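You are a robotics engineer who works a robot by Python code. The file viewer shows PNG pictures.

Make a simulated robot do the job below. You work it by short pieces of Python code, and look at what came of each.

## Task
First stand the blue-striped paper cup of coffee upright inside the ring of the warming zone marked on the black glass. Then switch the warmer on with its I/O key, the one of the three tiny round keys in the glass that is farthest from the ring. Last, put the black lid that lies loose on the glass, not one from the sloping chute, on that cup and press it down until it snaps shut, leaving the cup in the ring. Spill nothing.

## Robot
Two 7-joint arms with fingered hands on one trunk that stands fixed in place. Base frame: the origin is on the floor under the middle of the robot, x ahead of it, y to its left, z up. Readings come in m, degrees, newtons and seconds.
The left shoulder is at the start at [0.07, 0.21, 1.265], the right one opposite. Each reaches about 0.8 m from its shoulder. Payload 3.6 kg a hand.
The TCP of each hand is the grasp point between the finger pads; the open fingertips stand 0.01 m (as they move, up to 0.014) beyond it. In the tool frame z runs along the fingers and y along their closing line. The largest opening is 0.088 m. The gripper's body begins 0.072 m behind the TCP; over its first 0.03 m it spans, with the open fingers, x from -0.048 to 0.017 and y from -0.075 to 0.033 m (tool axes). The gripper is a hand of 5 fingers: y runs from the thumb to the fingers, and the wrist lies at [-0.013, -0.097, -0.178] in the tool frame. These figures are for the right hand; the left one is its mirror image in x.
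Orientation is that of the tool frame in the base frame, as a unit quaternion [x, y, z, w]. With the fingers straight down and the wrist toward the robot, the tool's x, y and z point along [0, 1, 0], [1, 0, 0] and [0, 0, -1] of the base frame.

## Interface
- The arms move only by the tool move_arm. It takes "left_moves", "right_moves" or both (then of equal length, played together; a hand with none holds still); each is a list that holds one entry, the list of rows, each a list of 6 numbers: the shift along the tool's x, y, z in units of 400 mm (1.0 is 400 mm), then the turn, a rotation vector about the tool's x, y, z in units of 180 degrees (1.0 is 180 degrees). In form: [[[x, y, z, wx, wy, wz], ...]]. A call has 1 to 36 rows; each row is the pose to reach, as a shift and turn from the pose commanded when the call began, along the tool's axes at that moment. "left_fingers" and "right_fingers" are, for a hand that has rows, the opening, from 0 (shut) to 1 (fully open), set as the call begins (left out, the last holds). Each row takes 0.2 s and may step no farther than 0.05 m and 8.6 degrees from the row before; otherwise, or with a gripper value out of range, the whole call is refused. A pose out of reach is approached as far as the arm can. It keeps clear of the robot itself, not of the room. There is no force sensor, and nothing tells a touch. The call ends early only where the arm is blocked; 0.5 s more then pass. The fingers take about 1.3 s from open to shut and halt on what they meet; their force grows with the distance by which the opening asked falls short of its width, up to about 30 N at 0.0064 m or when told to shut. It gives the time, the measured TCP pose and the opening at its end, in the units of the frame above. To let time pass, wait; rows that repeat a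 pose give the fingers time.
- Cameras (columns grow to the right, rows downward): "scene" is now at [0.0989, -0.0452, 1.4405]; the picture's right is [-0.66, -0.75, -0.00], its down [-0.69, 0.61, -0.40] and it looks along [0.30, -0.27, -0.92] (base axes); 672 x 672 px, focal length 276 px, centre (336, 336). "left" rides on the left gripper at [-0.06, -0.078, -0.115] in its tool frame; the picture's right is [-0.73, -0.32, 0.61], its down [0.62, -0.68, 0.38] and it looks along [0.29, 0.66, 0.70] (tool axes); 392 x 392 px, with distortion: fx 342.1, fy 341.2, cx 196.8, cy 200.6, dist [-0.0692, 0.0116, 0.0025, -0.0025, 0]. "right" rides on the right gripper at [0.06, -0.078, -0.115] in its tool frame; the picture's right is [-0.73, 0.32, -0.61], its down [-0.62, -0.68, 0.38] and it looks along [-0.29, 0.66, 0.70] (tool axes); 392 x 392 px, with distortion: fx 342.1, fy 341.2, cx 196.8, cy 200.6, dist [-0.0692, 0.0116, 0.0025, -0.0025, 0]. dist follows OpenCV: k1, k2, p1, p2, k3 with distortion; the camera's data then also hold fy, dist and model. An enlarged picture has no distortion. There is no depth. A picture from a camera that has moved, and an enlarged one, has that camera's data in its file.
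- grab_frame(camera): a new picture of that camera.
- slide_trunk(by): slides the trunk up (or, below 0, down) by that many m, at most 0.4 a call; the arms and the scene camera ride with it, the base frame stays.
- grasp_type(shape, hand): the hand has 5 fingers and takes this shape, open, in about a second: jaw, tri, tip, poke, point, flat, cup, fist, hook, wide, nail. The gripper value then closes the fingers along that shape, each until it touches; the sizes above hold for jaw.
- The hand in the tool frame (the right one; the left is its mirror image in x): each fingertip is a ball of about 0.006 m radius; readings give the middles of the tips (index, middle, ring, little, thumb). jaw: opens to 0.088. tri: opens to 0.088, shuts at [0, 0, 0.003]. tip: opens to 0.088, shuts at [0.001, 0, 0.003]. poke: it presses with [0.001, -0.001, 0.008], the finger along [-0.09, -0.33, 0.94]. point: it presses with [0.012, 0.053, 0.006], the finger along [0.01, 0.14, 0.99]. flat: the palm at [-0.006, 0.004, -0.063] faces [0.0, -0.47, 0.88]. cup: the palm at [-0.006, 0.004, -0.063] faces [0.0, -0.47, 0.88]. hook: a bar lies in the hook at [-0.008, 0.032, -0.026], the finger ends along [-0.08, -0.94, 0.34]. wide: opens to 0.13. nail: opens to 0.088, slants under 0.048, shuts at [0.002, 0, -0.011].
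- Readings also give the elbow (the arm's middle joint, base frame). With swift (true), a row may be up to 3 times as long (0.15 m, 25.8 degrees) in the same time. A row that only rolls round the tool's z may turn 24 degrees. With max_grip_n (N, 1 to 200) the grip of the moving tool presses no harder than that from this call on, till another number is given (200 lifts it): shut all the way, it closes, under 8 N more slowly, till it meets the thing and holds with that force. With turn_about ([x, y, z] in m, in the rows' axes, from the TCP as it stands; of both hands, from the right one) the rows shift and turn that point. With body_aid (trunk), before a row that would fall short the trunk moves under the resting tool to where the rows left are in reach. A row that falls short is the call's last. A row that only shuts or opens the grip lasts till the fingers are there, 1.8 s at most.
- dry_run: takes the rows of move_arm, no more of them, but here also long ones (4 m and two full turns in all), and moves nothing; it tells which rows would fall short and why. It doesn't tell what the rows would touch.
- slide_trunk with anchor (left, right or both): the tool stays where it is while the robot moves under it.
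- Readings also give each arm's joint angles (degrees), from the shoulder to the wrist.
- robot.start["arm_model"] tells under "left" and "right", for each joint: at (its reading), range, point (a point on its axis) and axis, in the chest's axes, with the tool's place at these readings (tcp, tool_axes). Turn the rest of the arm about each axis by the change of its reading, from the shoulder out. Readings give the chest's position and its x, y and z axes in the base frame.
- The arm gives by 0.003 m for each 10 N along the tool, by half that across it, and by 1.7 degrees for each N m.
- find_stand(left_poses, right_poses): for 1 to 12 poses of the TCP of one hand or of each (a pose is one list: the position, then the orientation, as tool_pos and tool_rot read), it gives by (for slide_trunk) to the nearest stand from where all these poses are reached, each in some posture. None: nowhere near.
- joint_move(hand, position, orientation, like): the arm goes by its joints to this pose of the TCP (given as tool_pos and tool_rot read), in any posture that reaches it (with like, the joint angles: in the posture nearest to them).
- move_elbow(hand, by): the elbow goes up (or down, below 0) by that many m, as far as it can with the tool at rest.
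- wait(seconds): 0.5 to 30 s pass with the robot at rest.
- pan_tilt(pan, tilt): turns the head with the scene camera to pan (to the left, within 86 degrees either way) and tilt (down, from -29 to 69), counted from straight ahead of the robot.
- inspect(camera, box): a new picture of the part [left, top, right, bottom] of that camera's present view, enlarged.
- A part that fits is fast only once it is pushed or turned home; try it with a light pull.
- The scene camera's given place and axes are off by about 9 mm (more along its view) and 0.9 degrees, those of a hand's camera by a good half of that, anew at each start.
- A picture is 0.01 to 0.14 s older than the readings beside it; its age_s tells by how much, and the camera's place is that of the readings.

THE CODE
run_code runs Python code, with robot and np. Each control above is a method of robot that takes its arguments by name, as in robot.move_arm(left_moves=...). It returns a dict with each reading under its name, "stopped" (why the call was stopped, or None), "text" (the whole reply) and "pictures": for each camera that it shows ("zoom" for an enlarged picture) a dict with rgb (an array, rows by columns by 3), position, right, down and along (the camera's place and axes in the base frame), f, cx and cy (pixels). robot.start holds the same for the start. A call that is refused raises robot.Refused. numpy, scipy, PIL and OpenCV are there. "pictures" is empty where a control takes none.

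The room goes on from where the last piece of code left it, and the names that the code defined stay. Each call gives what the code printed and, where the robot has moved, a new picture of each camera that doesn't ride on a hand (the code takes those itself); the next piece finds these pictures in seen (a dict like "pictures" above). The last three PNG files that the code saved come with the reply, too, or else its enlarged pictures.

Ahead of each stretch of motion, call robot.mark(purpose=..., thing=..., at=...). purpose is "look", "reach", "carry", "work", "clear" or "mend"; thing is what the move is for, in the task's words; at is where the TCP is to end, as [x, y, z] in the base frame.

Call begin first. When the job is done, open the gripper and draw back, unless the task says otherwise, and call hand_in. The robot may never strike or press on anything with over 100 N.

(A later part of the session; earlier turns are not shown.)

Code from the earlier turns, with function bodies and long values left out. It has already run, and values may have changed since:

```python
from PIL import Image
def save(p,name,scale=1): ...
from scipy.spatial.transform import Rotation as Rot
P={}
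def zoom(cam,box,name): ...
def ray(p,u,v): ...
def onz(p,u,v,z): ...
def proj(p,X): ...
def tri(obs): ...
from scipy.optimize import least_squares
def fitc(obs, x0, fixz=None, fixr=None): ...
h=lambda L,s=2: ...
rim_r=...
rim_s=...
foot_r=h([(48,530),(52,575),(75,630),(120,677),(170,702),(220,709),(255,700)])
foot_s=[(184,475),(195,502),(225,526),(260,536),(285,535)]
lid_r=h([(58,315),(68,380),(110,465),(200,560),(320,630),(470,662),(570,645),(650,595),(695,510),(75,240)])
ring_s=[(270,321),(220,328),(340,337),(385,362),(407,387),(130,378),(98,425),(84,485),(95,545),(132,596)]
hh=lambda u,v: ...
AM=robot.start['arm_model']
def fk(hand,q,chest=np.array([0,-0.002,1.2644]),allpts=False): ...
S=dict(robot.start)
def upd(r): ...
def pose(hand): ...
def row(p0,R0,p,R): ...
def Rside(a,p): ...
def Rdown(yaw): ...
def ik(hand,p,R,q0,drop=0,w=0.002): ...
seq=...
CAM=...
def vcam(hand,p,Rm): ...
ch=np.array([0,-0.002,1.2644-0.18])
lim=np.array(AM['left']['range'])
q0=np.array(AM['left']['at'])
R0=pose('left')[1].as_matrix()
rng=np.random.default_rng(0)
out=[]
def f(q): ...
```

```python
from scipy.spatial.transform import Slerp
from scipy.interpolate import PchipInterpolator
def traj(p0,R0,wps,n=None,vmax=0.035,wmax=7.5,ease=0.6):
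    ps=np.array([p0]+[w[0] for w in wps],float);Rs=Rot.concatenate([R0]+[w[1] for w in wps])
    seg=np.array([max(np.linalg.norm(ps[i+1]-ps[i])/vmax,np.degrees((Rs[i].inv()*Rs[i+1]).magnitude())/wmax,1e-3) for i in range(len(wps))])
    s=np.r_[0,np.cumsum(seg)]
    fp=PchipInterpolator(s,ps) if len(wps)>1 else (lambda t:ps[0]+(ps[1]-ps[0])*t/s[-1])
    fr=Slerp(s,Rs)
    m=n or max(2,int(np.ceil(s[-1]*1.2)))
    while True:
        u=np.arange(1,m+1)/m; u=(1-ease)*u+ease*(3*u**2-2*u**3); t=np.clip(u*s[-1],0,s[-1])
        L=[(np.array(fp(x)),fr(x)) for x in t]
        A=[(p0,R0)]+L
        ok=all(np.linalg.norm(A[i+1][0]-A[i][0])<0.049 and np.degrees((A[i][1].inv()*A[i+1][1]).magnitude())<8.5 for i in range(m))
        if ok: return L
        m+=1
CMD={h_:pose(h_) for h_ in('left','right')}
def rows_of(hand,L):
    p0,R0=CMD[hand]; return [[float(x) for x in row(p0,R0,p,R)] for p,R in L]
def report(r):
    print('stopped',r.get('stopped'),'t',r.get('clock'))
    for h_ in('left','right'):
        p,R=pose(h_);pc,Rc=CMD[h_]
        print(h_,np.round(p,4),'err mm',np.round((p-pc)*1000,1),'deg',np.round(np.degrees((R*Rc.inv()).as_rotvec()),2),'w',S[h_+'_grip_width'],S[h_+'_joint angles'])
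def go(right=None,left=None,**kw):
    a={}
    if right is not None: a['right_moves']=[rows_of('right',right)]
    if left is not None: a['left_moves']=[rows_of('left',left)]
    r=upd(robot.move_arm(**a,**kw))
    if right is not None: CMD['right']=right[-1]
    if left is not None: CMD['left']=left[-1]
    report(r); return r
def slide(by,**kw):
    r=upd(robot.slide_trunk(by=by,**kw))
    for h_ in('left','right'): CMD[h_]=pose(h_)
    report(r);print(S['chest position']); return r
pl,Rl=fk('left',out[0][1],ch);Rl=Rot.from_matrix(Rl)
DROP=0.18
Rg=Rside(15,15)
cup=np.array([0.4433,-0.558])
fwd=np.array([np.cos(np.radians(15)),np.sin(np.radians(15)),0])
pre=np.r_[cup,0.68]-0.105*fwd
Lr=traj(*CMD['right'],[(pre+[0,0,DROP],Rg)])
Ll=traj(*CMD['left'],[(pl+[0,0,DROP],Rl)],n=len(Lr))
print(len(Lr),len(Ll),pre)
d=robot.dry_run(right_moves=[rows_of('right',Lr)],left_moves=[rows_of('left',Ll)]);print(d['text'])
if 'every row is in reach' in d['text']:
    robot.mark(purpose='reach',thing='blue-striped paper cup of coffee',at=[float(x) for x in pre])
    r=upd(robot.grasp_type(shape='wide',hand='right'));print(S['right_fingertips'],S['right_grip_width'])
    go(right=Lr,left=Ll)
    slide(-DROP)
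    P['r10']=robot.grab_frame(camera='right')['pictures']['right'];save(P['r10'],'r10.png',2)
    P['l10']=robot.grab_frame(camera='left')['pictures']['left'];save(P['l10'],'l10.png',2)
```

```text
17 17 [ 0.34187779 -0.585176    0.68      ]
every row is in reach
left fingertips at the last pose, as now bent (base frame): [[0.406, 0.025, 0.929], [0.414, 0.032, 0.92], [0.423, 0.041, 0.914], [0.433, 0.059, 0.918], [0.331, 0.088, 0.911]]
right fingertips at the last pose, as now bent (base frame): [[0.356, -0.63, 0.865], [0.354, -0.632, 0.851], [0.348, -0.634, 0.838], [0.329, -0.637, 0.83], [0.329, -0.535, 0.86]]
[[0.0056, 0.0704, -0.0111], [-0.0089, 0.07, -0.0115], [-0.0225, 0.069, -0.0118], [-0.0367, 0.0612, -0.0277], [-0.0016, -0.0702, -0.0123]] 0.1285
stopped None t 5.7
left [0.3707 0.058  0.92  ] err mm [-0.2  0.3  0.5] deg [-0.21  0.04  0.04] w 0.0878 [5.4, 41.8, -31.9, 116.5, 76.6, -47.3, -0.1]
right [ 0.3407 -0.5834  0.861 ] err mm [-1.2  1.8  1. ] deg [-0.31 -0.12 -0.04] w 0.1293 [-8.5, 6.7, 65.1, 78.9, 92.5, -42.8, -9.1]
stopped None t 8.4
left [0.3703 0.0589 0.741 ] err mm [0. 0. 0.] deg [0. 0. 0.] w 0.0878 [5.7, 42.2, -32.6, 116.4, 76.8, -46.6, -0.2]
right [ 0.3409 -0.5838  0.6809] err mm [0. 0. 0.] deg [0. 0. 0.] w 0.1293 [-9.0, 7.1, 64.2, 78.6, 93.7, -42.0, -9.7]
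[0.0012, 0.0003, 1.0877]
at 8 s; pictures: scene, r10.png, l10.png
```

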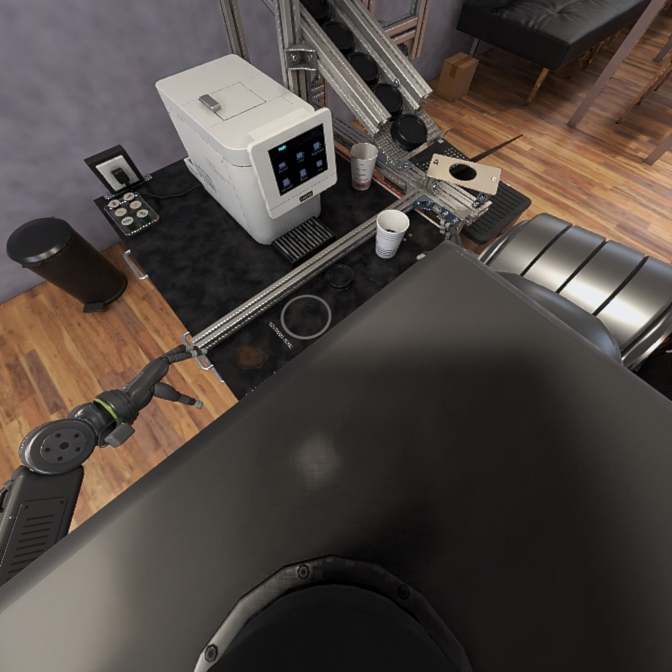

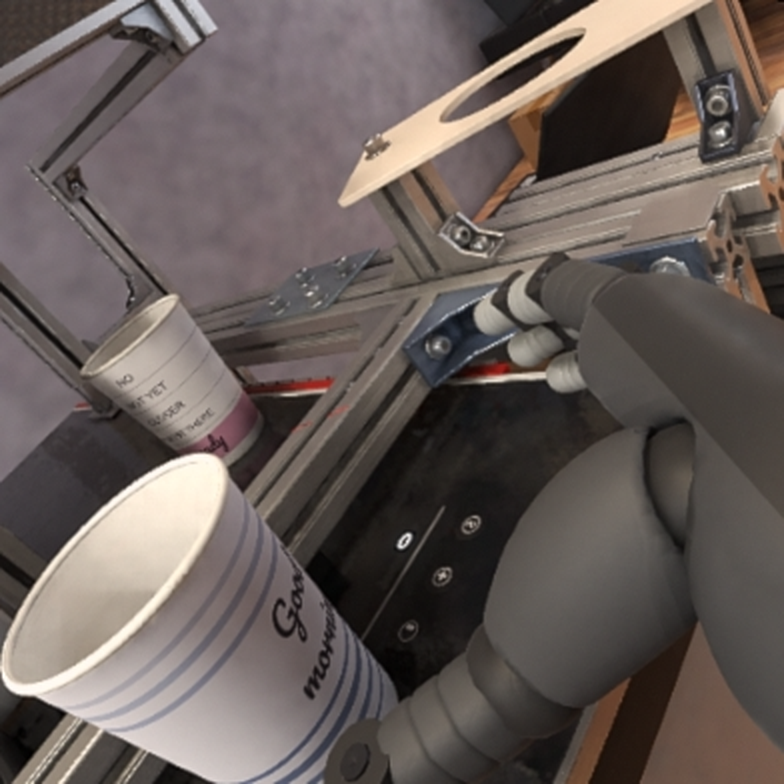

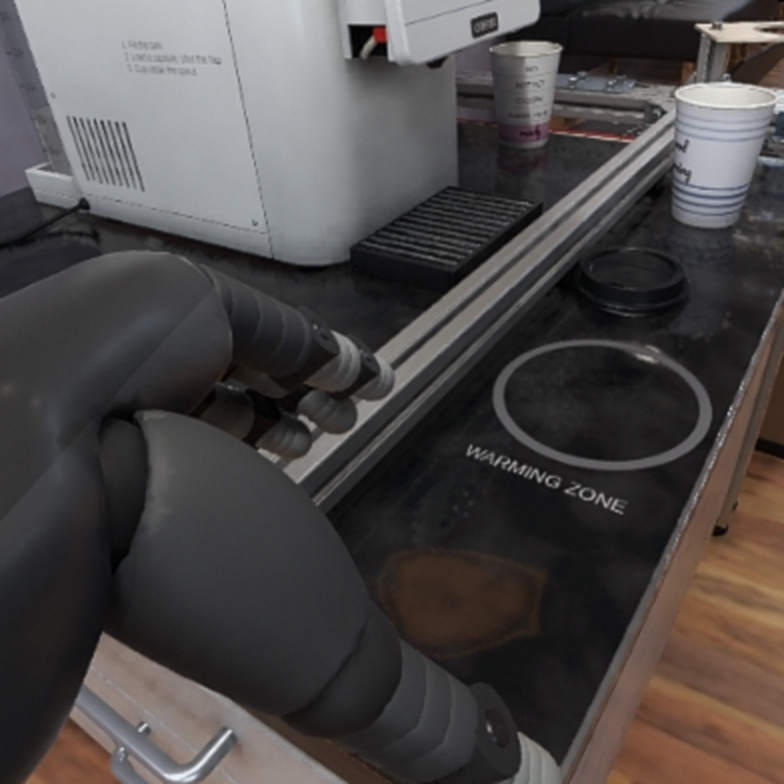

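```python
P['s10']=seen['scene']
zoom('right',[185,245,265,325],'r11');save(P['r11'],'r11.png',2)
zoom('right',[0,212,180,392],'r12');save(P['r12'],'r12.png',2)
zoom('scene',[360,195,440,275],'s11')
```

```text
at 8 s; pictures: r11.png, r12.png, s11.png
```

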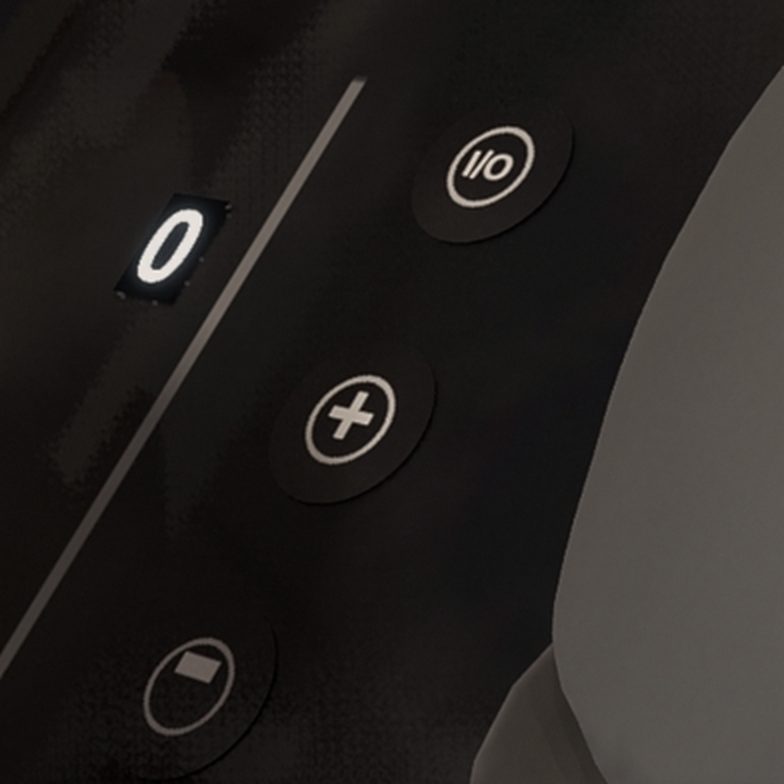

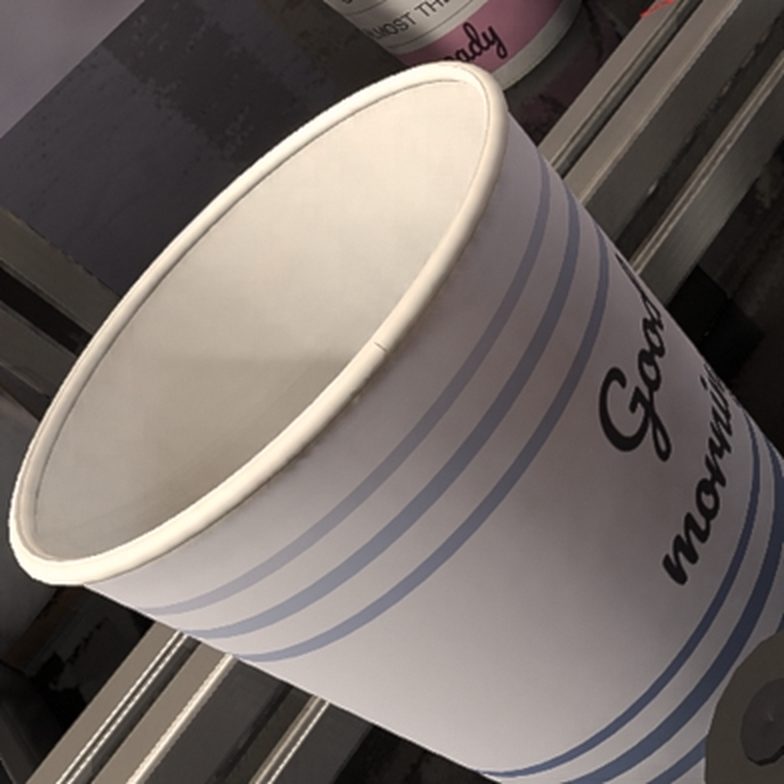

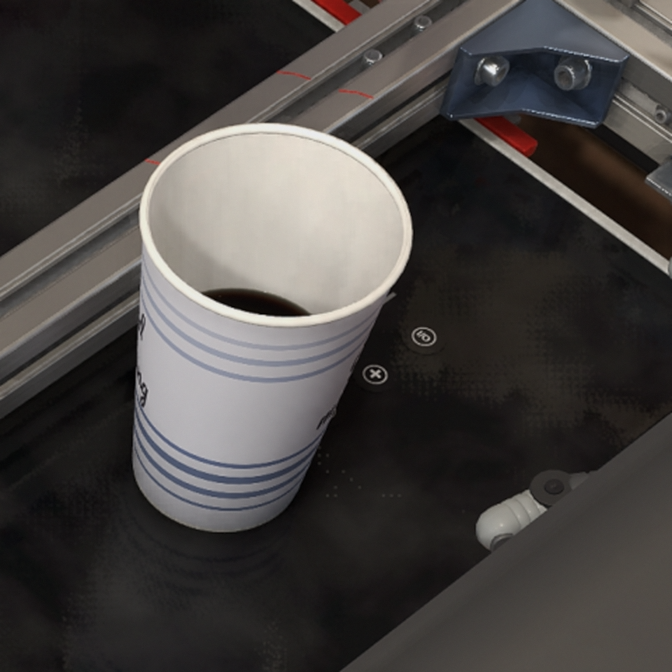

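```python
zoom('scene',[262,255,362,355],'s12')
zoom('left',[228,140,368,280],'l11');save(P['l11'],'l11.png',2)
zoom('left',[282,105,352,175],'l12');save(P['l12'],'l12.png',2)
```

```text
at 8 s; pictures: s12.png, l11.png, l12.png
```

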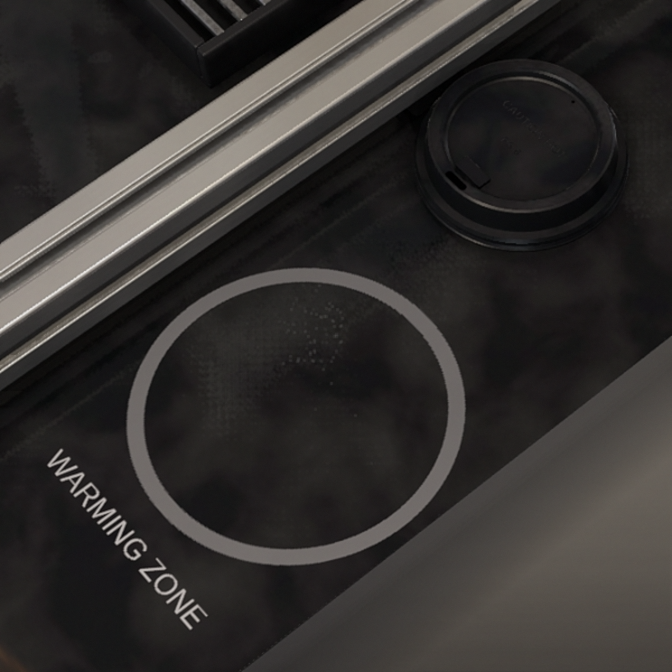

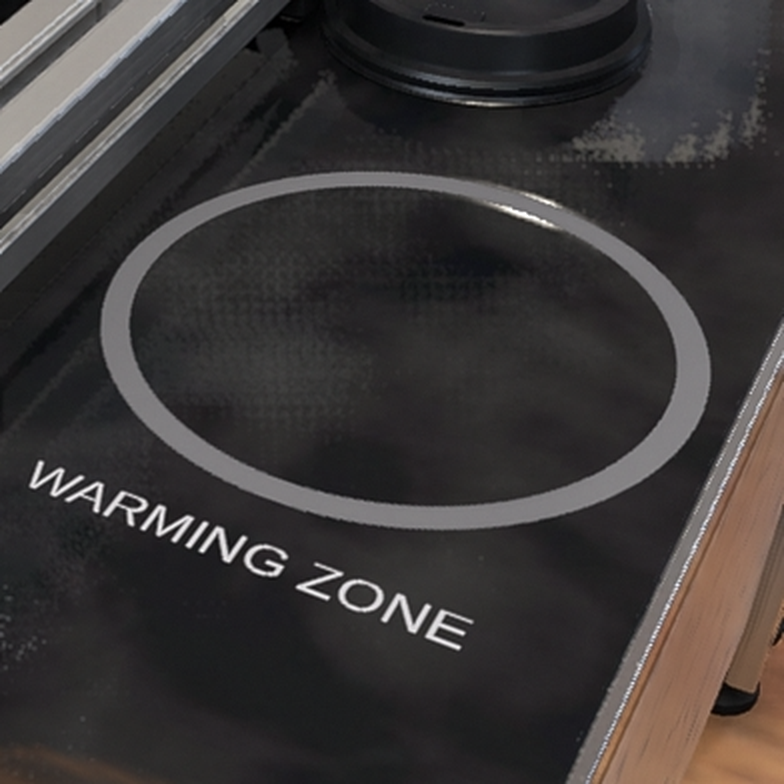

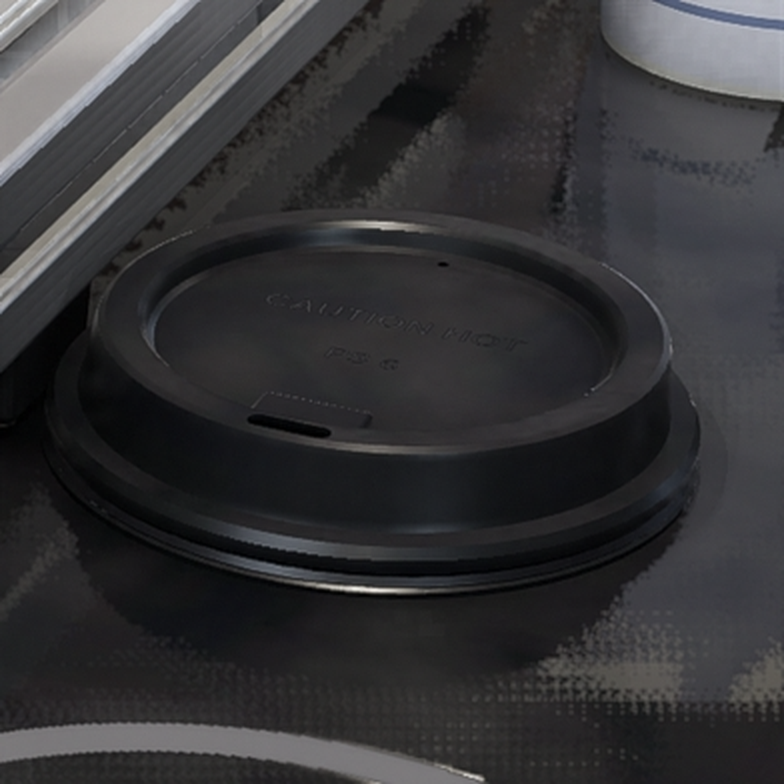

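```python
zoom('left',[312,38,392,118],'l13');save(P['l13'],'l13.png',2)
zoom('scene',[316,252,366,302],'s13')
```

```text
at 8 s; pictures: l13.png, s13.png
```

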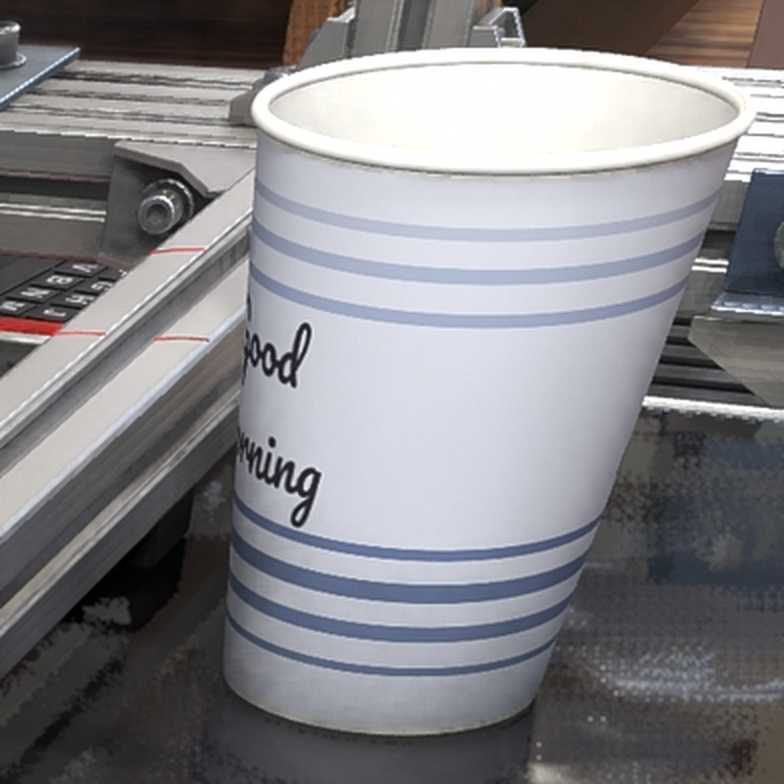

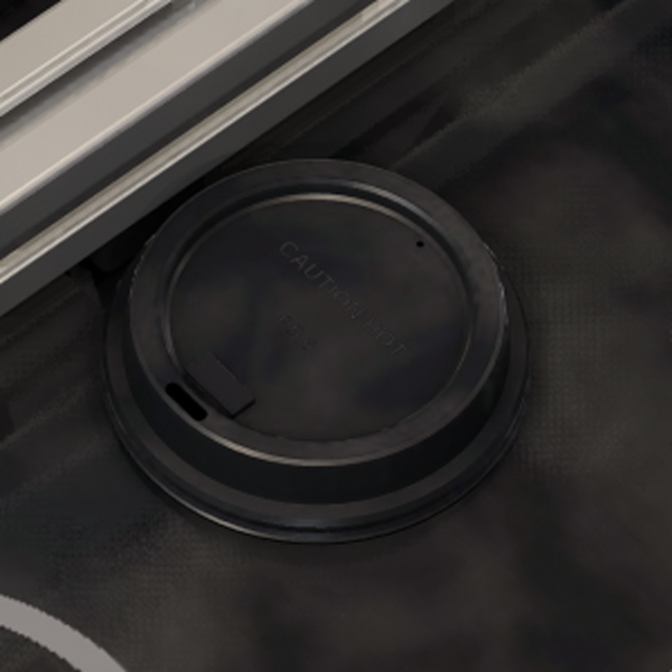

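```python
from PIL import ImageDraw
def tips(hand):
    p,R=pose(hand); return p+R.apply(np.array(S[hand+'_fingertips']))
def overlay(p,name,scale=2,balls=None,curves=None,gamma=1.0):
    a=(255*(p['rgb']/255.)**gamma).astype(np.uint8)
    im=Image.fromarray(a).resize((a.shape[1]*scale,a.shape[0]*scale),Image.LANCZOS);d=ImageDraw.Draw(im)
    if balls is not None:
        for X in balls:
            u,v=(proj(p,X)[0]+0.5)*scale-0.5;rr=0.006*p['f']/((X-p['position'])@p['along'])*scale
            d.ellipse([u-rr,v-rr,u+rr,v+rr],outline=(255,0,0));print(name,round(u,1),round(v,1),round(rr,1))
    for C in curves or []:
        for u,v in (proj(p,C)+0.5)*scale-0.5: d.ellipse([u-1,v-1,u+1,v+1],fill=(0,255,0))
    im.save(name+'.png')
T={}
T['r10']=tips('right');T['l10']=tips('left')
zoom('right',[225,135,305,215],'r13');overlay(P['r13'],'r13',2,T['r10'][:3])
zoom('left',[125,160,205,240],'l14');overlay(P['l14'],'l14',2,T['l10'][:4])
zoom('scene',[140,335,220,415],'s14');overlay(P['s14'],'s14',1,T['l10'])
print(proj(P['s11'],T['r10']))
```

```text
r13 187.4 104.5 106.1
r13 355.4 269.6 103.6
r13 540.6 401.5 102.4
l14 517.7 247.8 111.6
l14 350.1 396.1 108.4
l14 142.3 549.1 107.1
l14 -231.2 612.9 112.3
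s14 556.8 175.1 25.6
s14 532.3 179.8 25.2
s14 491.9 191.0 24.9
s14 397.4 200.9 25.2
s14 525.5 611.0 26.7
[[688.48131899 243.45428217]
 [683.88159091 279.38325973]
 [686.88120767 314.3013424 ]
 [726.42957278 376.08436103]
 [494.06725185 547.72242156]]
at 8 s; pictures: r13.png, l14.png, s14.png
```

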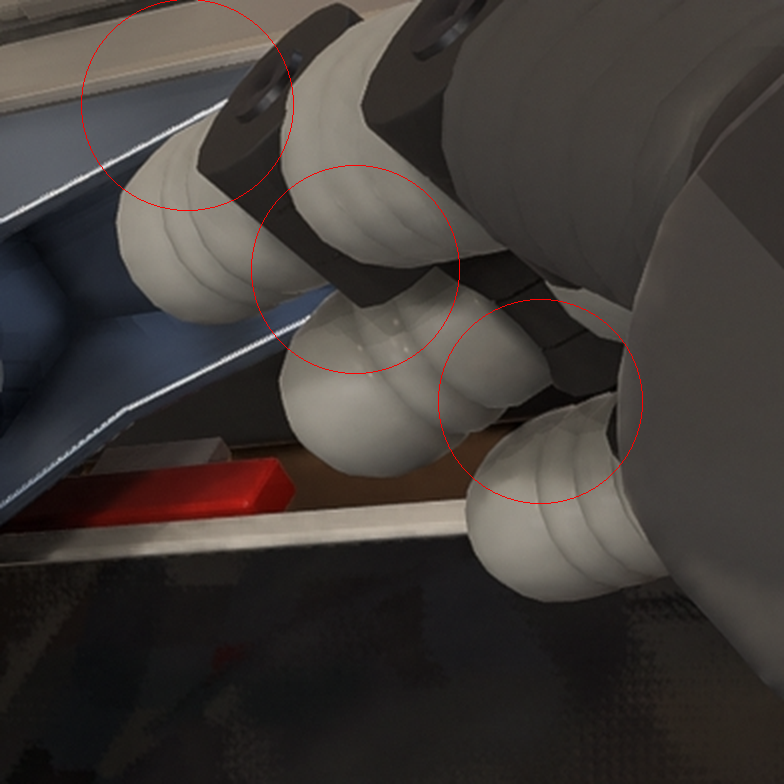

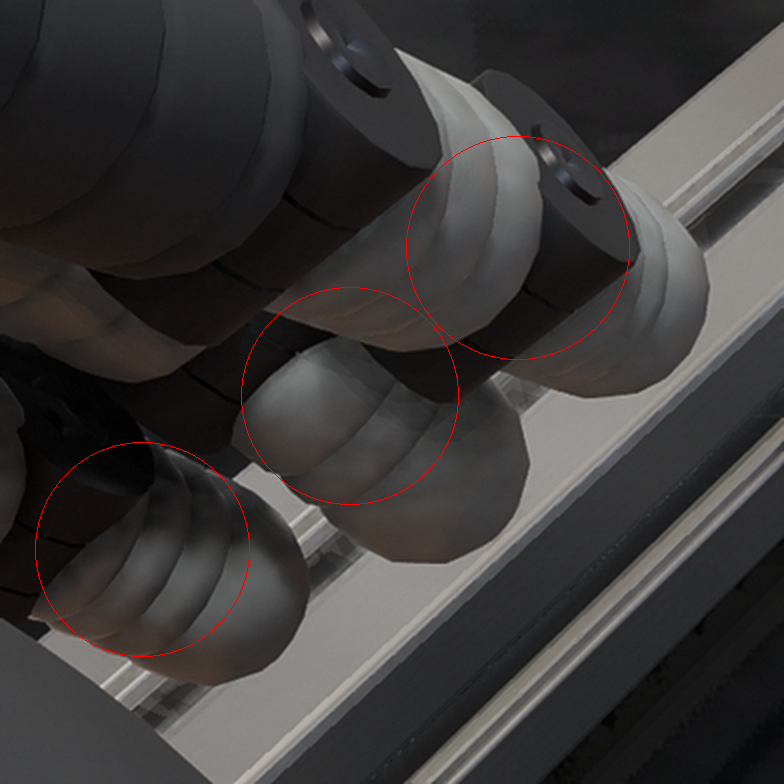

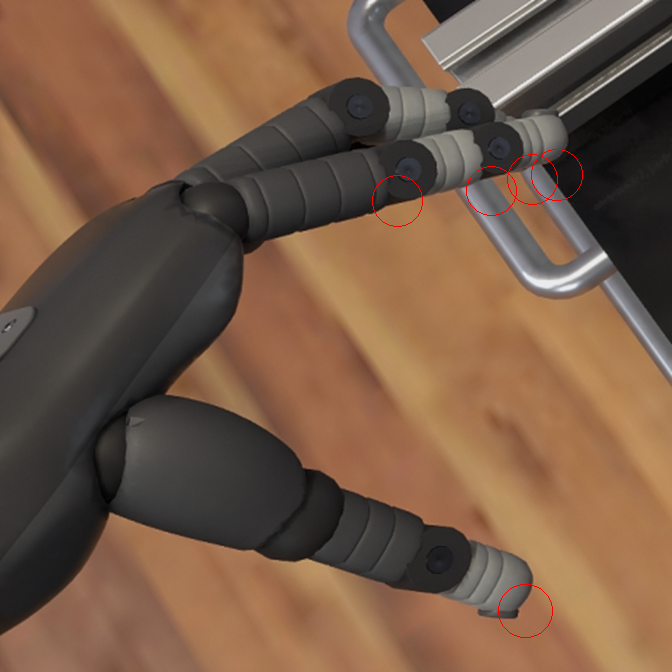

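```python
def camof(n): return {'s':0,'r':1,'l':2}[n[0]]
def H(n,u,v):
    return (n,u,v) if n[0]=='s' else (n,(u+0.5)/2-0.5,(v+0.5)/2-0.5)
PT={
'IO':[H('s1',466,336),H('r2',528,522),H('r11',490,167),H('s11',423.5,337)],
'plus':[H('s1',418.5,375),H('r2',361,392),H('r11',350,419),H('s11',375,374)],
'minus':[H('r2',198.5,255),H('r11',189,686)],
'digit':[H('r2',538,272),H('r11',170,247)],
'lineend':[H('r2',634,435),H('r11',361,78),H('s11',394,295)],
'vent':[H('r3',585,479),H('s2',544,143),H('s13',420,244),H('l12',443,264)],
'sip':[H('r3',220,156),H('s2',425,232),H('s13',187,402),H('l12',290,426)],
'seam':[H('r4',393,449),H('r12',381,347)],
'pbolt':[H('s3',503,340),H('r6',531,534)],
'Oletter':[H('l11',361,598),H('s12',165,586)],
'Wtop':[H('l11',43,462),H('s12',60,449),H('l0',752,495)],
'redtip':[H('r13',290,490),H('s11',534,150),H('s1',578,138)],
'ctab':[H('s3',92,186),H('r5',459,358)],
}
KN=[(H('r13',213,228),T['r10'][0]),(H('r13',376,381),T['r10'][1]),(H('r13',559,508),T['r10'][2]),
    (H('l14',607,296),T['l10'][0]),(H('l14',428,463),T['l10'][1]),(H('l14',208,585),T['l10'][2]),
    (H('s14',545,136),T['l10'][0]),(H('s14',508,585),T['l10'][4]),(H('s11',494,527),T['r10'][4])]
HL=lambda n,L:[H(n,u,v) for u,v in L]
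# circles: name -> (init, tube radius, observations)
CI={
'ring':([0.426,-0.22,0.573,0.071],0,HL('s2',ring_s)+HL('s12',[(305,267),(200,296),(140,365),(127,420),(150,492),(210,548),(285,566),(370,547),(440,488),(466,410),(440,332),(380,284)])+HL('l11',[(370,171),(220,196),(125,258),(100,325),(135,410),(250,492),(430,530),(600,498),(690,432),(711,370),(670,281)])),
'rim':([0.443,-0.558,0.689,0.0433],0.0016,[('r4',u,v) for u,v in rim_r]+HL('s1',rim_s)+HL('s11',[(265,123),(190,140),(148,180),(139,220),(160,272),(220,314),(290,327),(360,309),(402,272),(413,235),(390,178),(330,136)])+HL('r12',[(450,61),(495,80),(508,125),(480,222),(420,325),(330,432),(220,522),(130,571),(65,585),(20,570),(8,525),(30,440),(100,330),(200,210),(300,125),(390,73)])+HL('l13',[(250,108),(280,78),(380,54),(500,46),(620,55),(720,80),(756,113),(720,146),(620,168),(490,174),(360,163),(280,140)])),
'foot':([0.443,-0.558,0.573,0.03],0,[('r4',u,v) for u,v in foot_r[1:]]+HL('s1',foot_s[1:])+HL('s11',[(140,492),(170,520),(220,532),(265,524),(292,503)])+HL('l13',[(235,695),(290,724),(390,736),(480,728),(525,712)])),
'lidbase':([0.459,-0.378,0.574,0.0475],0,[('r3',u,v) for u,v in lid_r[1:-2]]+HL('s13',[(108,392),(140,462),(220,524),(315,543),(410,525),(490,466),(525,400)])+HL('l12',[(60,480),(150,545),(270,583),(410,595),(540,581),(640,543),(690,490)])),
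}
def corr(p,c):
    A=np.stack([p['right'],p['down'],p['along']],1)
    A2=A@Rot.from_rotvec(c[3:6]).as_matrix()
    q=dict(p);q['position']=p['position']+A@c[:3];q['right'],q['down'],q['along']=A2.T
    return q
def stn(n): return (n[0],)+tuple(np.round(P[n]['position'],3))
ang=np.linspace(0,2*np.pi,721)
def circ(c,a=ang): return np.stack([c[0]+c[3]*np.cos(a),c[1]+c[3]*np.sin(a),c[2]+0*a],1)
def raycirc(o,d,c):
    # signed distance of ray to circle (positive outside)
    X=onplane=o+d*(c[2]-o[2])/d[2]
    a0=np.arctan2(X[1]-c[1],X[0]-c[0]); sg=np.sign(np.hypot(X[0]-c[0],X[1]-c[1])-c[3])
    a=a0
    for w in (0.5,0.03,0.002):
        aa=a+np.linspace(-w,w,33);C=circ(c,aa)-o;D=np.linalg.norm(C-np.outer(C@d,d),axis=1);a=aa[np.argmin(D)]
    C=circ(c,np.array([a]))[0]-o; t=np.array([-np.sin(a),np.cos(a),0]); nrm=np.cross(d,t);nrm/=np.linalg.norm(nrm)
    return sg*abs(C@nrm),C@d
CAL=np.zeros((3,6));SOL={};STN={}
def BA(extra=None,verbose=True):
    global CAL
    names=sorted({o[0] for L in PT.values() for o in L}|{k[0][0] for k in KN}|{o[0] for c in CI.values() for o in c[2]})
    sts=sorted({stn(n) for n in names}); si={n:sts.index(stn(n)) for n in names}
    pk=list(PT);ck=list(CI)
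    x0=np.r_[CAL.ravel(),np.zeros(6*len(sts)),np.concatenate([SOL.get(k,tri([(P[n],u,v) for n,u,v in PT[k]])[0]) for k in pk]),np.concatenate([SOL.get(k,CI[k][0]) for k in ck])]
    loc={}
    for L in list(PT.values())+[[k[0] for k in KN]]+[c[2] for c in CI.values()]:
        for n,u,v in L:
            o,d=ray(P[n],u,v);loc[(n,u,v)]=np.stack([P[n]['right'],P[n]['down'],P[n]['along']],0)@d
    def un(x):
        i=18+6*len(sts)
        return x[:18].reshape(3,6),x[18:i].reshape(-1,6),dict(zip(pk,x[i:i+3*len(pk)].reshape(-1,3))),dict(zip(ck,x[i+3*len(pk):].reshape(-1,4)))
    def res(x,lab=False):
        cal,st,pts,cs=un(x);Q={n:corr(P[n],cal[camof(n)]+st[si[n]]) for n in names};out=[];labs=[]
        def RY(o):
            q=Q[o[0]];l=loc[o];d=l[0]*q['right']+l[1]*q['down']+l[2]*q['along'];return q['position'],d/np.linalg.norm(d),q
        def pres(o,X,sig,name):
            oo,d,q=RY(o);v=X-oo;dist=v@d;e=v-dist*d;s=sig(dist,q)
            out.extend([e@q['right']/s,e@q['down']/s]);labs.extend([(name,o[0],s)]*2)
        for k in pk:
            for o in PT[k]: pres(o,pts[k],lambda dist,q:np.hypot(1.5*dist/q['f'],0.001 if k in('redtip','pbolt','ctab') else 0.0001),k)
        for o,X in KN: pres(o,X,lambda dist,q:0.0008,'tip')
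        for k in ck:
            for o in CI[k][2]:
                oo,d,q=RY(o);e,dist=raycirc(oo,d,cs[k]);s=np.hypot(2.5*dist/q['f'],0.0004);out.append((e-CI[k][1])/s);labs.append((k,o[0],s))
        n0=len(out)
        out+=list((cal[0]/([0.006,0.006,0.009]+[0.009]*3)))+list((cal[1:]/([0.004]*3+[0.006]*3)).ravel())+list((st/([0.0004]*3+[0.0012]*3)).ravel())
        zg=cs['ring'][2]
        out+=[(pts[k][2]-zg)/0.0007 for k in('IO','plus','minus','digit','lineend','Oletter','Wtop')]+[(cs['foot'][2]-zg)/0.0005,(cs['lidbase'][2]-zg)/0.0007]+list((cs['foot'][:2]-cs['rim'][:2])/0.0003)
        if extra: out+=extra(pts,cs)
        return (np.array(out),labs) if lab else np.array(out)
    s=least_squares(res,x0,x_scale=0.001,loss='soft_l1',max_nfev=15)
    cal,st,pts,cs=un(s.x);CAL=cal.copy();SOL.update(pts);SOL.update(cs)
    for k,v in zip(sts,st): STN[k]=v
    sd=np.sqrt(np.diag(np.linalg.inv(s.jac.T@s.jac)));_,_,sp,sc=un(sd)
    print('cost',s.cost,len(s.fun));print(np.round(cal[:,:3]*1000,1),np.round(np.degrees(cal[:,3:]),2))
    for k in pk: print(k,np.round(pts[k],4),np.round(sp[k]*1000,1))
    for k in ck: print(k,np.round(cs[k],4),np.round(sc[k]*1000,1))
    o,labs=res(s.x,True)
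    print([(l[0],l[1],round(e*l[2]*1000,1)) for e,l in zip(o,labs) if abs(e)>2])
def C(n): return corr(P[n],CAL[camof(n)]+STN.get(stn(n),0))
import time;t=time.time();BA();print(time.time()-t)
```

```text
cost 126.83119860655265 299
[[ 2.2  4.2  4.1]
 [-1.4 -4.5 -4. ]
 [-3.4 -2.1  4.2]] [[ 0.1  -0.02 -0.4 ]
 [-0.08 -0.04 -0.11]
 [-0.05 -0.44 -0.06]]
IO [ 0.4353 -0.6596  0.5745] [1.8 1.7 1.7]
plus [ 0.4345 -0.6313  0.5746] [1.7 1.6 1.7]
minus [ 0.4545 -0.6104  0.5557] [25.6  8.9 24.5]
digit [ 0.4897 -0.655   0.5567] [32.7 15.4 27. ]
lineend [ 0.458  -0.6677  0.5744] [1.9 1.7 1.7]
vent [ 0.457  -0.4039  0.5902] [1.5 1.3 1.7]
sip [ 0.4567 -0.3365  0.594 ] [1.5 1.2 1.7]
seam [ 0.405  -0.554   0.6862] [4.6 1.9 3.3]
pbolt [ 0.3534 -0.8793  0.7113] [4.7 8.9 6.9]
Oletter [ 0.3956 -0.1315  0.5754] [1.2 1.1 1.8]
Wtop [ 0.4718 -0.1354  0.5759] [1.5 1.2 1.9]
redtip [ 0.476  -0.7707  0.5698] [2.9 3.6 3.3]
ctab [ 0.5293 -0.6257  0.8589] [4.3 4.2 4.1]
ring [ 0.4236 -0.2204  0.5745  0.07  ] [1.3 1.  1.6 0.3]
rim [ 0.4433 -0.5543  0.6894  0.0429] [1.6 1.4 1.4 0.2]
foot [ 0.4433 -0.5543  0.5744  0.0315] [1.6 1.4 1.7 0.6]
lidbase [ 0.4569 -0.3738  0.5745  0.0471] [1.5 1.3 1.6 0.4]
[('minus', 'r2', np.float64(2.4)), ('minus', 'r2', np.float64(-2.2)), ('digit', 'r2', np.float64(4.0)), ('digit', 'r2', np.float64(-2.1)), ('seam', 'r4', np.float64(1.3)), ('tip', 'l14', np.float64(-1.8)), ('tip', 's14', np.float64(3.1)), ('tip', 's11', np.float64(3.5))]
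74.99784445762634
at 8 s; pictures: none, as the robot has not moved
```

```python
def raycirc_v(O,D,c):
    X=O+D*((c[2]-O[:,2])/D[:,2])[:,None]
    a=np.arctan2(X[:,1]-c[1],X[:,0]-c[0]);sg=np.sign(np.hypot(X[:,0]-c[0],X[:,1]-c[1])-c[3])
    for it in range(6):
        e=np.stack([np.cos(a),np.sin(a),0*a],1);t=np.stack([-np.sin(a),np.cos(a),0*a],1)
        V=c[:3]+c[3]*e-O;dist=(V*D).sum(1);Vp=V-dist[:,None]*D;tp=c[3]*(t-(t*D).sum(1)[:,None]*D)
        a=a-np.clip((Vp*tp).sum(1)/((tp*tp).sum(1)+np.abs((Vp*e).sum(1))*c[3]*0.5),-0.3,0.3)
    n=np.cross(D,t);n/=np.linalg.norm(n,axis=1)[:,None]
    return sg*np.abs((V*n).sum(1)),dist
ONGLASS=['IO','plus','minus','digit','lineend','Oletter','Wtop']
def BA(extra=None,show=None):
    global CAL
    names=sorted({o[0] for L in PT.values() for o in L}|{k[0][0] for k in KN}|{o[0] for c in CI.values() for o in c[2]})
    sts=sorted({stn(n) for n in names}); si={n:sts.index(stn(n)) for n in names}
    rep={si[n]:n for n in names};A0=np.array([np.stack([P[rep[i]][k] for k in('right','down','along')],1) for i in range(len(sts))]);O0=np.array([P[rep[i]]['position'] for i in range(len(sts))]);ci=np.array([camof(rep[i]) for i in range(len(sts))])
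    pk=list(PT);ck=list(CI)
    def pack(L):
        idx=np.array([si[o[0]] for o in L]);l=np.array([np.linalg.solve(A0[si[o[0]]],ray(P[o[0]],o[1],o[2])[1]) for o in L]);return idx,l,np.array([P[o[0]]['f'] for o in L])
    po=[o for k in pk for o in PT[k]];pi=np.array([i for i,k in enumerate(pk) for o in PT[k]]);pp=pack(po);fl=np.array([0.001 if pk[i] in('redtip','pbolt','ctab') else 0.0001 for i in pi])
    kp=pack([k[0] for k in KN]);KX=np.array([k[1] for k in KN]);cp={k:pack(CI[k][2]) for k in ck}
    x0=np.r_[CAL.ravel(),np.concatenate([STN.get(s,np.zeros(6)) for s in sts]),np.concatenate([SOL[k] if k in SOL else tri([(C(n),u,v) for n,u,v in PT[k]])[0] for k in pk]),np.concatenate([SOL.get(k,CI[k][0]) for k in ck])]
    labs=[(pk[i],o[0]) for i,o in zip(pi,po)]*2+[('tip',k[0][0]) for k in KN]*2+[(k,o[0]) for k in ck for o in CI[k][2]]
    def un(x):
        i=18+6*len(sts)
        return x[:18].reshape(3,6),x[18:i].reshape(-1,6),x[i:i+3*len(pk)].reshape(-1,3),dict(zip(ck,x[i+3*len(pk):].reshape(-1,4)))
    def res(x):
        cal,st,PX,cs=un(x);c=cal[ci]+st;A=A0@Rot.from_rotvec(c[:,3:]).as_matrix();O=O0+np.einsum('nij,nj->ni',A0,c[:,:3]);out=[]
        def RY(p):
            D=np.einsum('nij,nj->ni',A[p[0]],p[1]);return O[p[0]],D/np.linalg.norm(D,axis=1)[:,None]
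        for p,X,kn in((pp,PX[pi],0),(kp,KX,1)):
            o,D=RY(p);V=X-o;dist=(V*D).sum(1);e=V-dist[:,None]*D;s=np.hypot(0.0008,0.0015*dist) if kn else np.hypot(1.5*dist/p[2],fl)
            out+=[(e*A[p[0]][:,:,0]).sum(1)/s,(e*A[p[0]][:,:,1]).sum(1)/s]
        for k in ck:
            o,D=RY(cp[k]);e,dist=raycirc_v(o,D,cs[k]);out.append((e-CI[k][1])/np.hypot(2.5*dist/cp[k][2],0.0004))
        pts=dict(zip(pk,PX));zg=cs['ring'][2]
        out+=[cal[0]/([0.006,0.006,0.009]+[0.009]*3),(cal[1:]/([0.004]*3+[0.006]*3)).ravel(),(st/([0.0005]*3+[0.002]*3)).ravel()]
        out+=[[(pts[k][2]-zg)/0.0007 for k in ONGLASS],[(cs['foot'][2]-zg)/0.0005,(cs['lidbase'][2]-zg)/0.0007],(cs['foot'][:2]-cs['rim'][:2])/0.0003]
        if extra: out.append(extra(pts,cs))
        return np.concatenate(out)
    s=least_squares(res,x0,x_scale=0.001,loss='soft_l1',f_scale=2,max_nfev=60)
    cal,st,PX,cs=un(s.x);CAL=cal.copy();pts=dict(zip(pk,PX));SOL.update(pts);SOL.update(cs)
    for k,v in zip(sts,st): STN[k]=v
    sd=np.sqrt(np.diag(np.linalg.inv(s.jac.T@s.jac)));_,_,sp,sc=un(sd);sp=dict(zip(pk,sp));sp.update(sc)
    print('cost',round(s.cost,1),len(s.fun));print(np.c_[np.round(cal[:,:3]*1000,1),np.round(np.degrees(cal[:,3:]),2)])
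    for k in show or pk+ck: print(k,np.round(SOL[k],4),np.round(sp[k]*1000,1))
    print([(l[0],l[1],round(float(e),1)) for e,l in zip(s.fun,labs) if abs(e)>2])
for k in('minus','digit'): SOL[k]=onz(C('r11'),*PT[k][1][1:],0.5745)
t=time.time();BA();print(time.time()-t)
```

```text
cost 22.1 299
[[ -0.4   10.4    5.4    0.39   0.12  -0.24]
 [ -3.4   -4.9  -11.3   -0.02  -0.13   0.07]
 [ -2.8   -2.     0.5    0.12  -0.48   0.12]]
IO [ 0.4296 -0.6532  0.5806] [1.4 1.3 1.4]
plus [ 0.4289 -0.6252  0.5807] [1.4 1.2 1.4]
minus [ 0.43   -0.598   0.5805] [1.5 1.2 1.4]
digit [ 0.463  -0.639   0.5805] [1.6 1.3 1.4]
lineend [ 0.4519 -0.6614  0.5804] [1.5 1.3 1.4]
vent [ 0.4518 -0.3991  0.5964] [1.2 1.  1.4]
sip [ 0.4517 -0.3322  0.6001] [1.2 1.  1.4]
seam [ 0.3945 -0.5476  0.6948] [2.1 1.1 1.6]
pbolt [ 0.3508 -0.8784  0.7104] [3.9 7.7 6.2]
Oletter [ 0.3925 -0.1293  0.5805] [1.  0.9 1.4]
Wtop [ 0.4684 -0.134   0.5806] [1.2 0.9 1.4]
redtip [ 0.4693 -0.7628  0.5769] [2.6 3.2 3. ]
ctab [ 0.5206 -0.6178  0.8648] [3.  2.2 2.3]
ring [ 0.4195 -0.2173  0.5805  0.0694] [1.1 0.8 1.3 0.3]
rim [ 0.4376 -0.5487  0.6945  0.0426] [1.3 1.1 1.2 0.2]
foot [ 0.4376 -0.5487  0.5804  0.0313] [1.3 1.1 1.4 0.6]
lidbase [ 0.4517 -0.3692  0.5804  0.0465] [1.2 1.  1.3 0.4]
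[]
2.5095512866973877
at 8 s; pictures: none, as the robot has not moved
```

```python
cup=SOL['rim'][:2].copy();ZG=SOL['ring'][2]
pg=np.r_[cup,ZG+0.076]+0.004*fwd
robot.mark(purpose='reach',thing='blue-striped paper cup of coffee',at=[float(x) for x in pg])
L=traj(*CMD['right'],[(pg,Rg)],n=7,ease=0.9)
go(right=L,right_fingers=0.82)
print(S['right_fingertips'])
P['r20']=robot.grab_frame(camera='right')['pictures']['right'];T['r20']=tips('right');overlay(C('r20'),'r20',2,T['r20'])
zoom('scene',[350,195,440,285],'s20');overlay(C('s20'),'s20',1,T['r20'])
zoom('left',[302,28,392,118],'l20');overlay(C('l20'),'l20',2,T['r20'])
```

```text
stopped None t 10.3
left [0.3703 0.0588 0.7402] err mm [ 0.  -0.1 -0.8] deg [0.01 0.06 0.14] w 0.0878 [5.6, 42.2, -32.6, 116.4, 76.8, -46.6, -0.3]
right [ 0.4422 -0.5465  0.6554] err mm [ 0.7  1.2 -1.1] deg [ 0.19  0.27 -0.2 ] w 0.1073 [2.7, 5.6, 57.2, 70.6, 88.8, -33.7, -14.9]
[[0.0051, 0.0588, -0.0023], [-0.0093, 0.0587, -0.002], [-0.0231, 0.0602, -0.0044], [-0.0367, 0.0567, -0.023], [0.0, -0.0584, -0.0036]]
r20 460.8 364.6 21.0
r20 494.4 396.7 20.5
r20 532.7 419.1 20.2
r20 610.8 433.4 21.4
r20 311.1 804.2 34.4
s20 366.3 171.6 15.3
s20 366.4 203.6 15.1
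s20 374.4 232.4 14.9
s20 412.8 276.1 14.9
s20 219.3 374.5 16.1
l20 461.6 283.2 25.0
l20 464.9 344.2 24.7
l20 480.0 396.8 24.4
l20 569.2 438.2 24.6
l20 480.9 455.4 28.7
at 10 s; pictures: scene, r20.png, s20.png, l20.png
```

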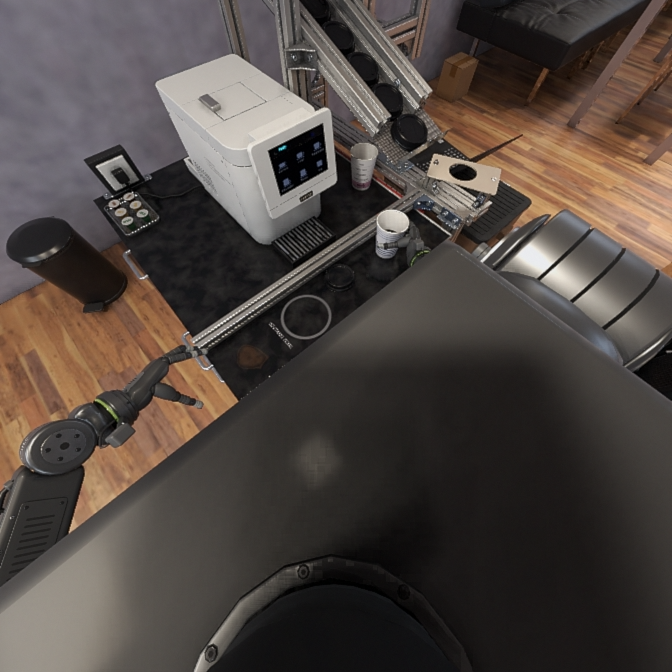

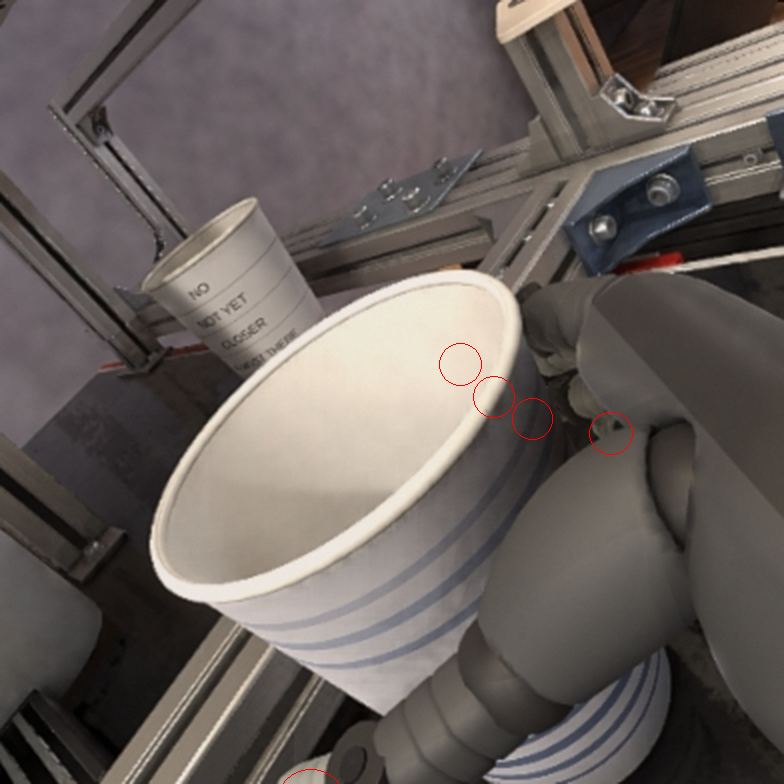

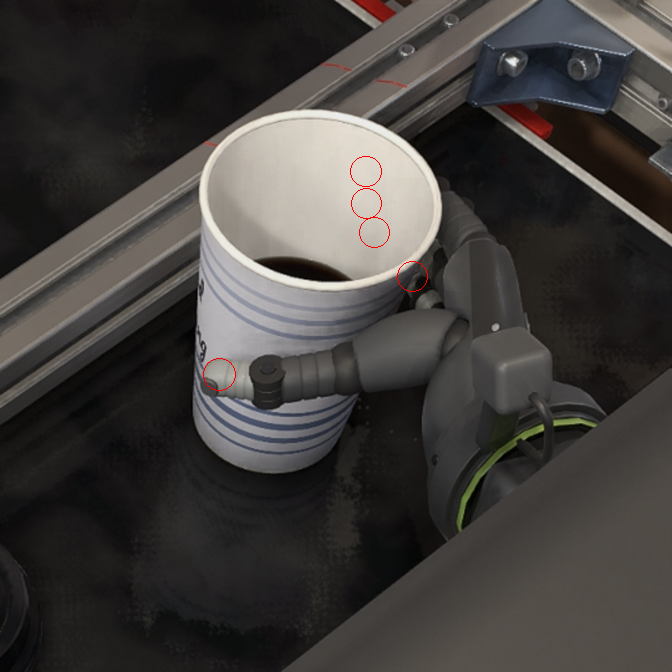

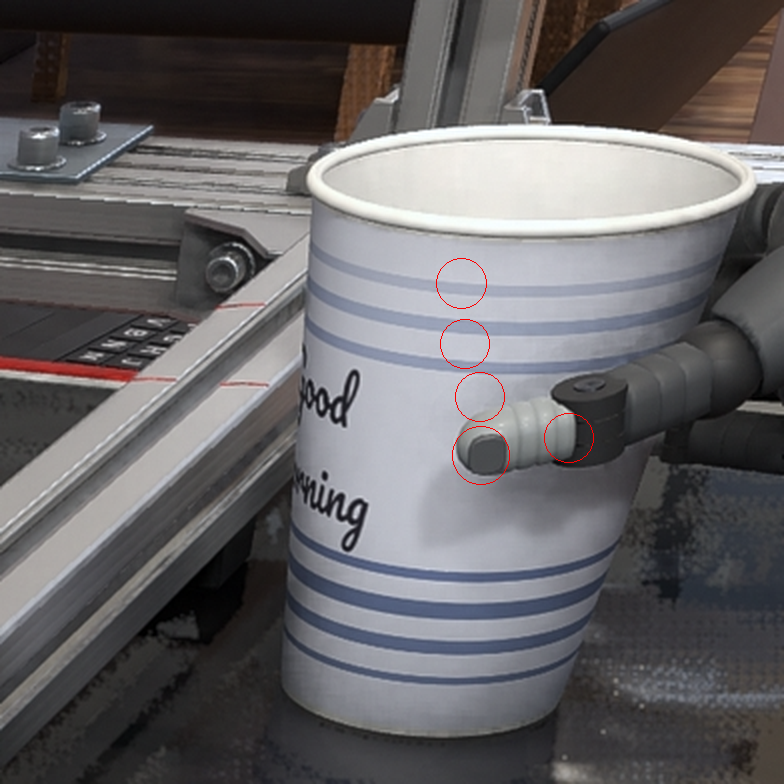

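```python
go(right=[CMD['right']],right_fingers=0.0,max_grip_n=7)
print(S['right_fingertips'])
zoom('right',[60,110,340,390],'r21');T['r21']=tips('right')
rimc=circ(SOL['rim'],ang[::15]);footc=circ(SOL['foot'],ang[::15])
overlay(C('r21'),'r21',2,None,[rimc,footc])
zoom('scene',[350,195,440,285],'s21');overlay(C('s21'),'s21',1,None,[rimc,footc])
zoom('left',[302,28,392,118],'l21');overlay(C('l21'),'l21',2,None,[rimc,footc])
```

```text
stopped None t 12.6
left [0.3704 0.0587 0.7401] err mm [ 0.1 -0.2 -0.9] deg [0.01 0.06 0.14] w 0.0878 [5.6, 42.2, -32.6, 116.4, 76.8, -46.6, -0.3]
right [ 0.4419 -0.5467  0.6554] err mm [ 0.4  1.  -1.1] deg [ 0.03  0.25 -0.17] w 0.0746 [2.7, 5.6, 57.2, 70.6, 88.8, -33.7, -15.0]
[[0.005, 0.0488, 0.0029], [-0.0091, 0.0411, 0.0034], [-0.0231, 0.04, -0.0003], [-0.0362, 0.0416, -0.0124], [-0.0005, -0.0419, 0.0029]]
at 13 s; pictures: scene, r21.png, s21.png, l21.png
```

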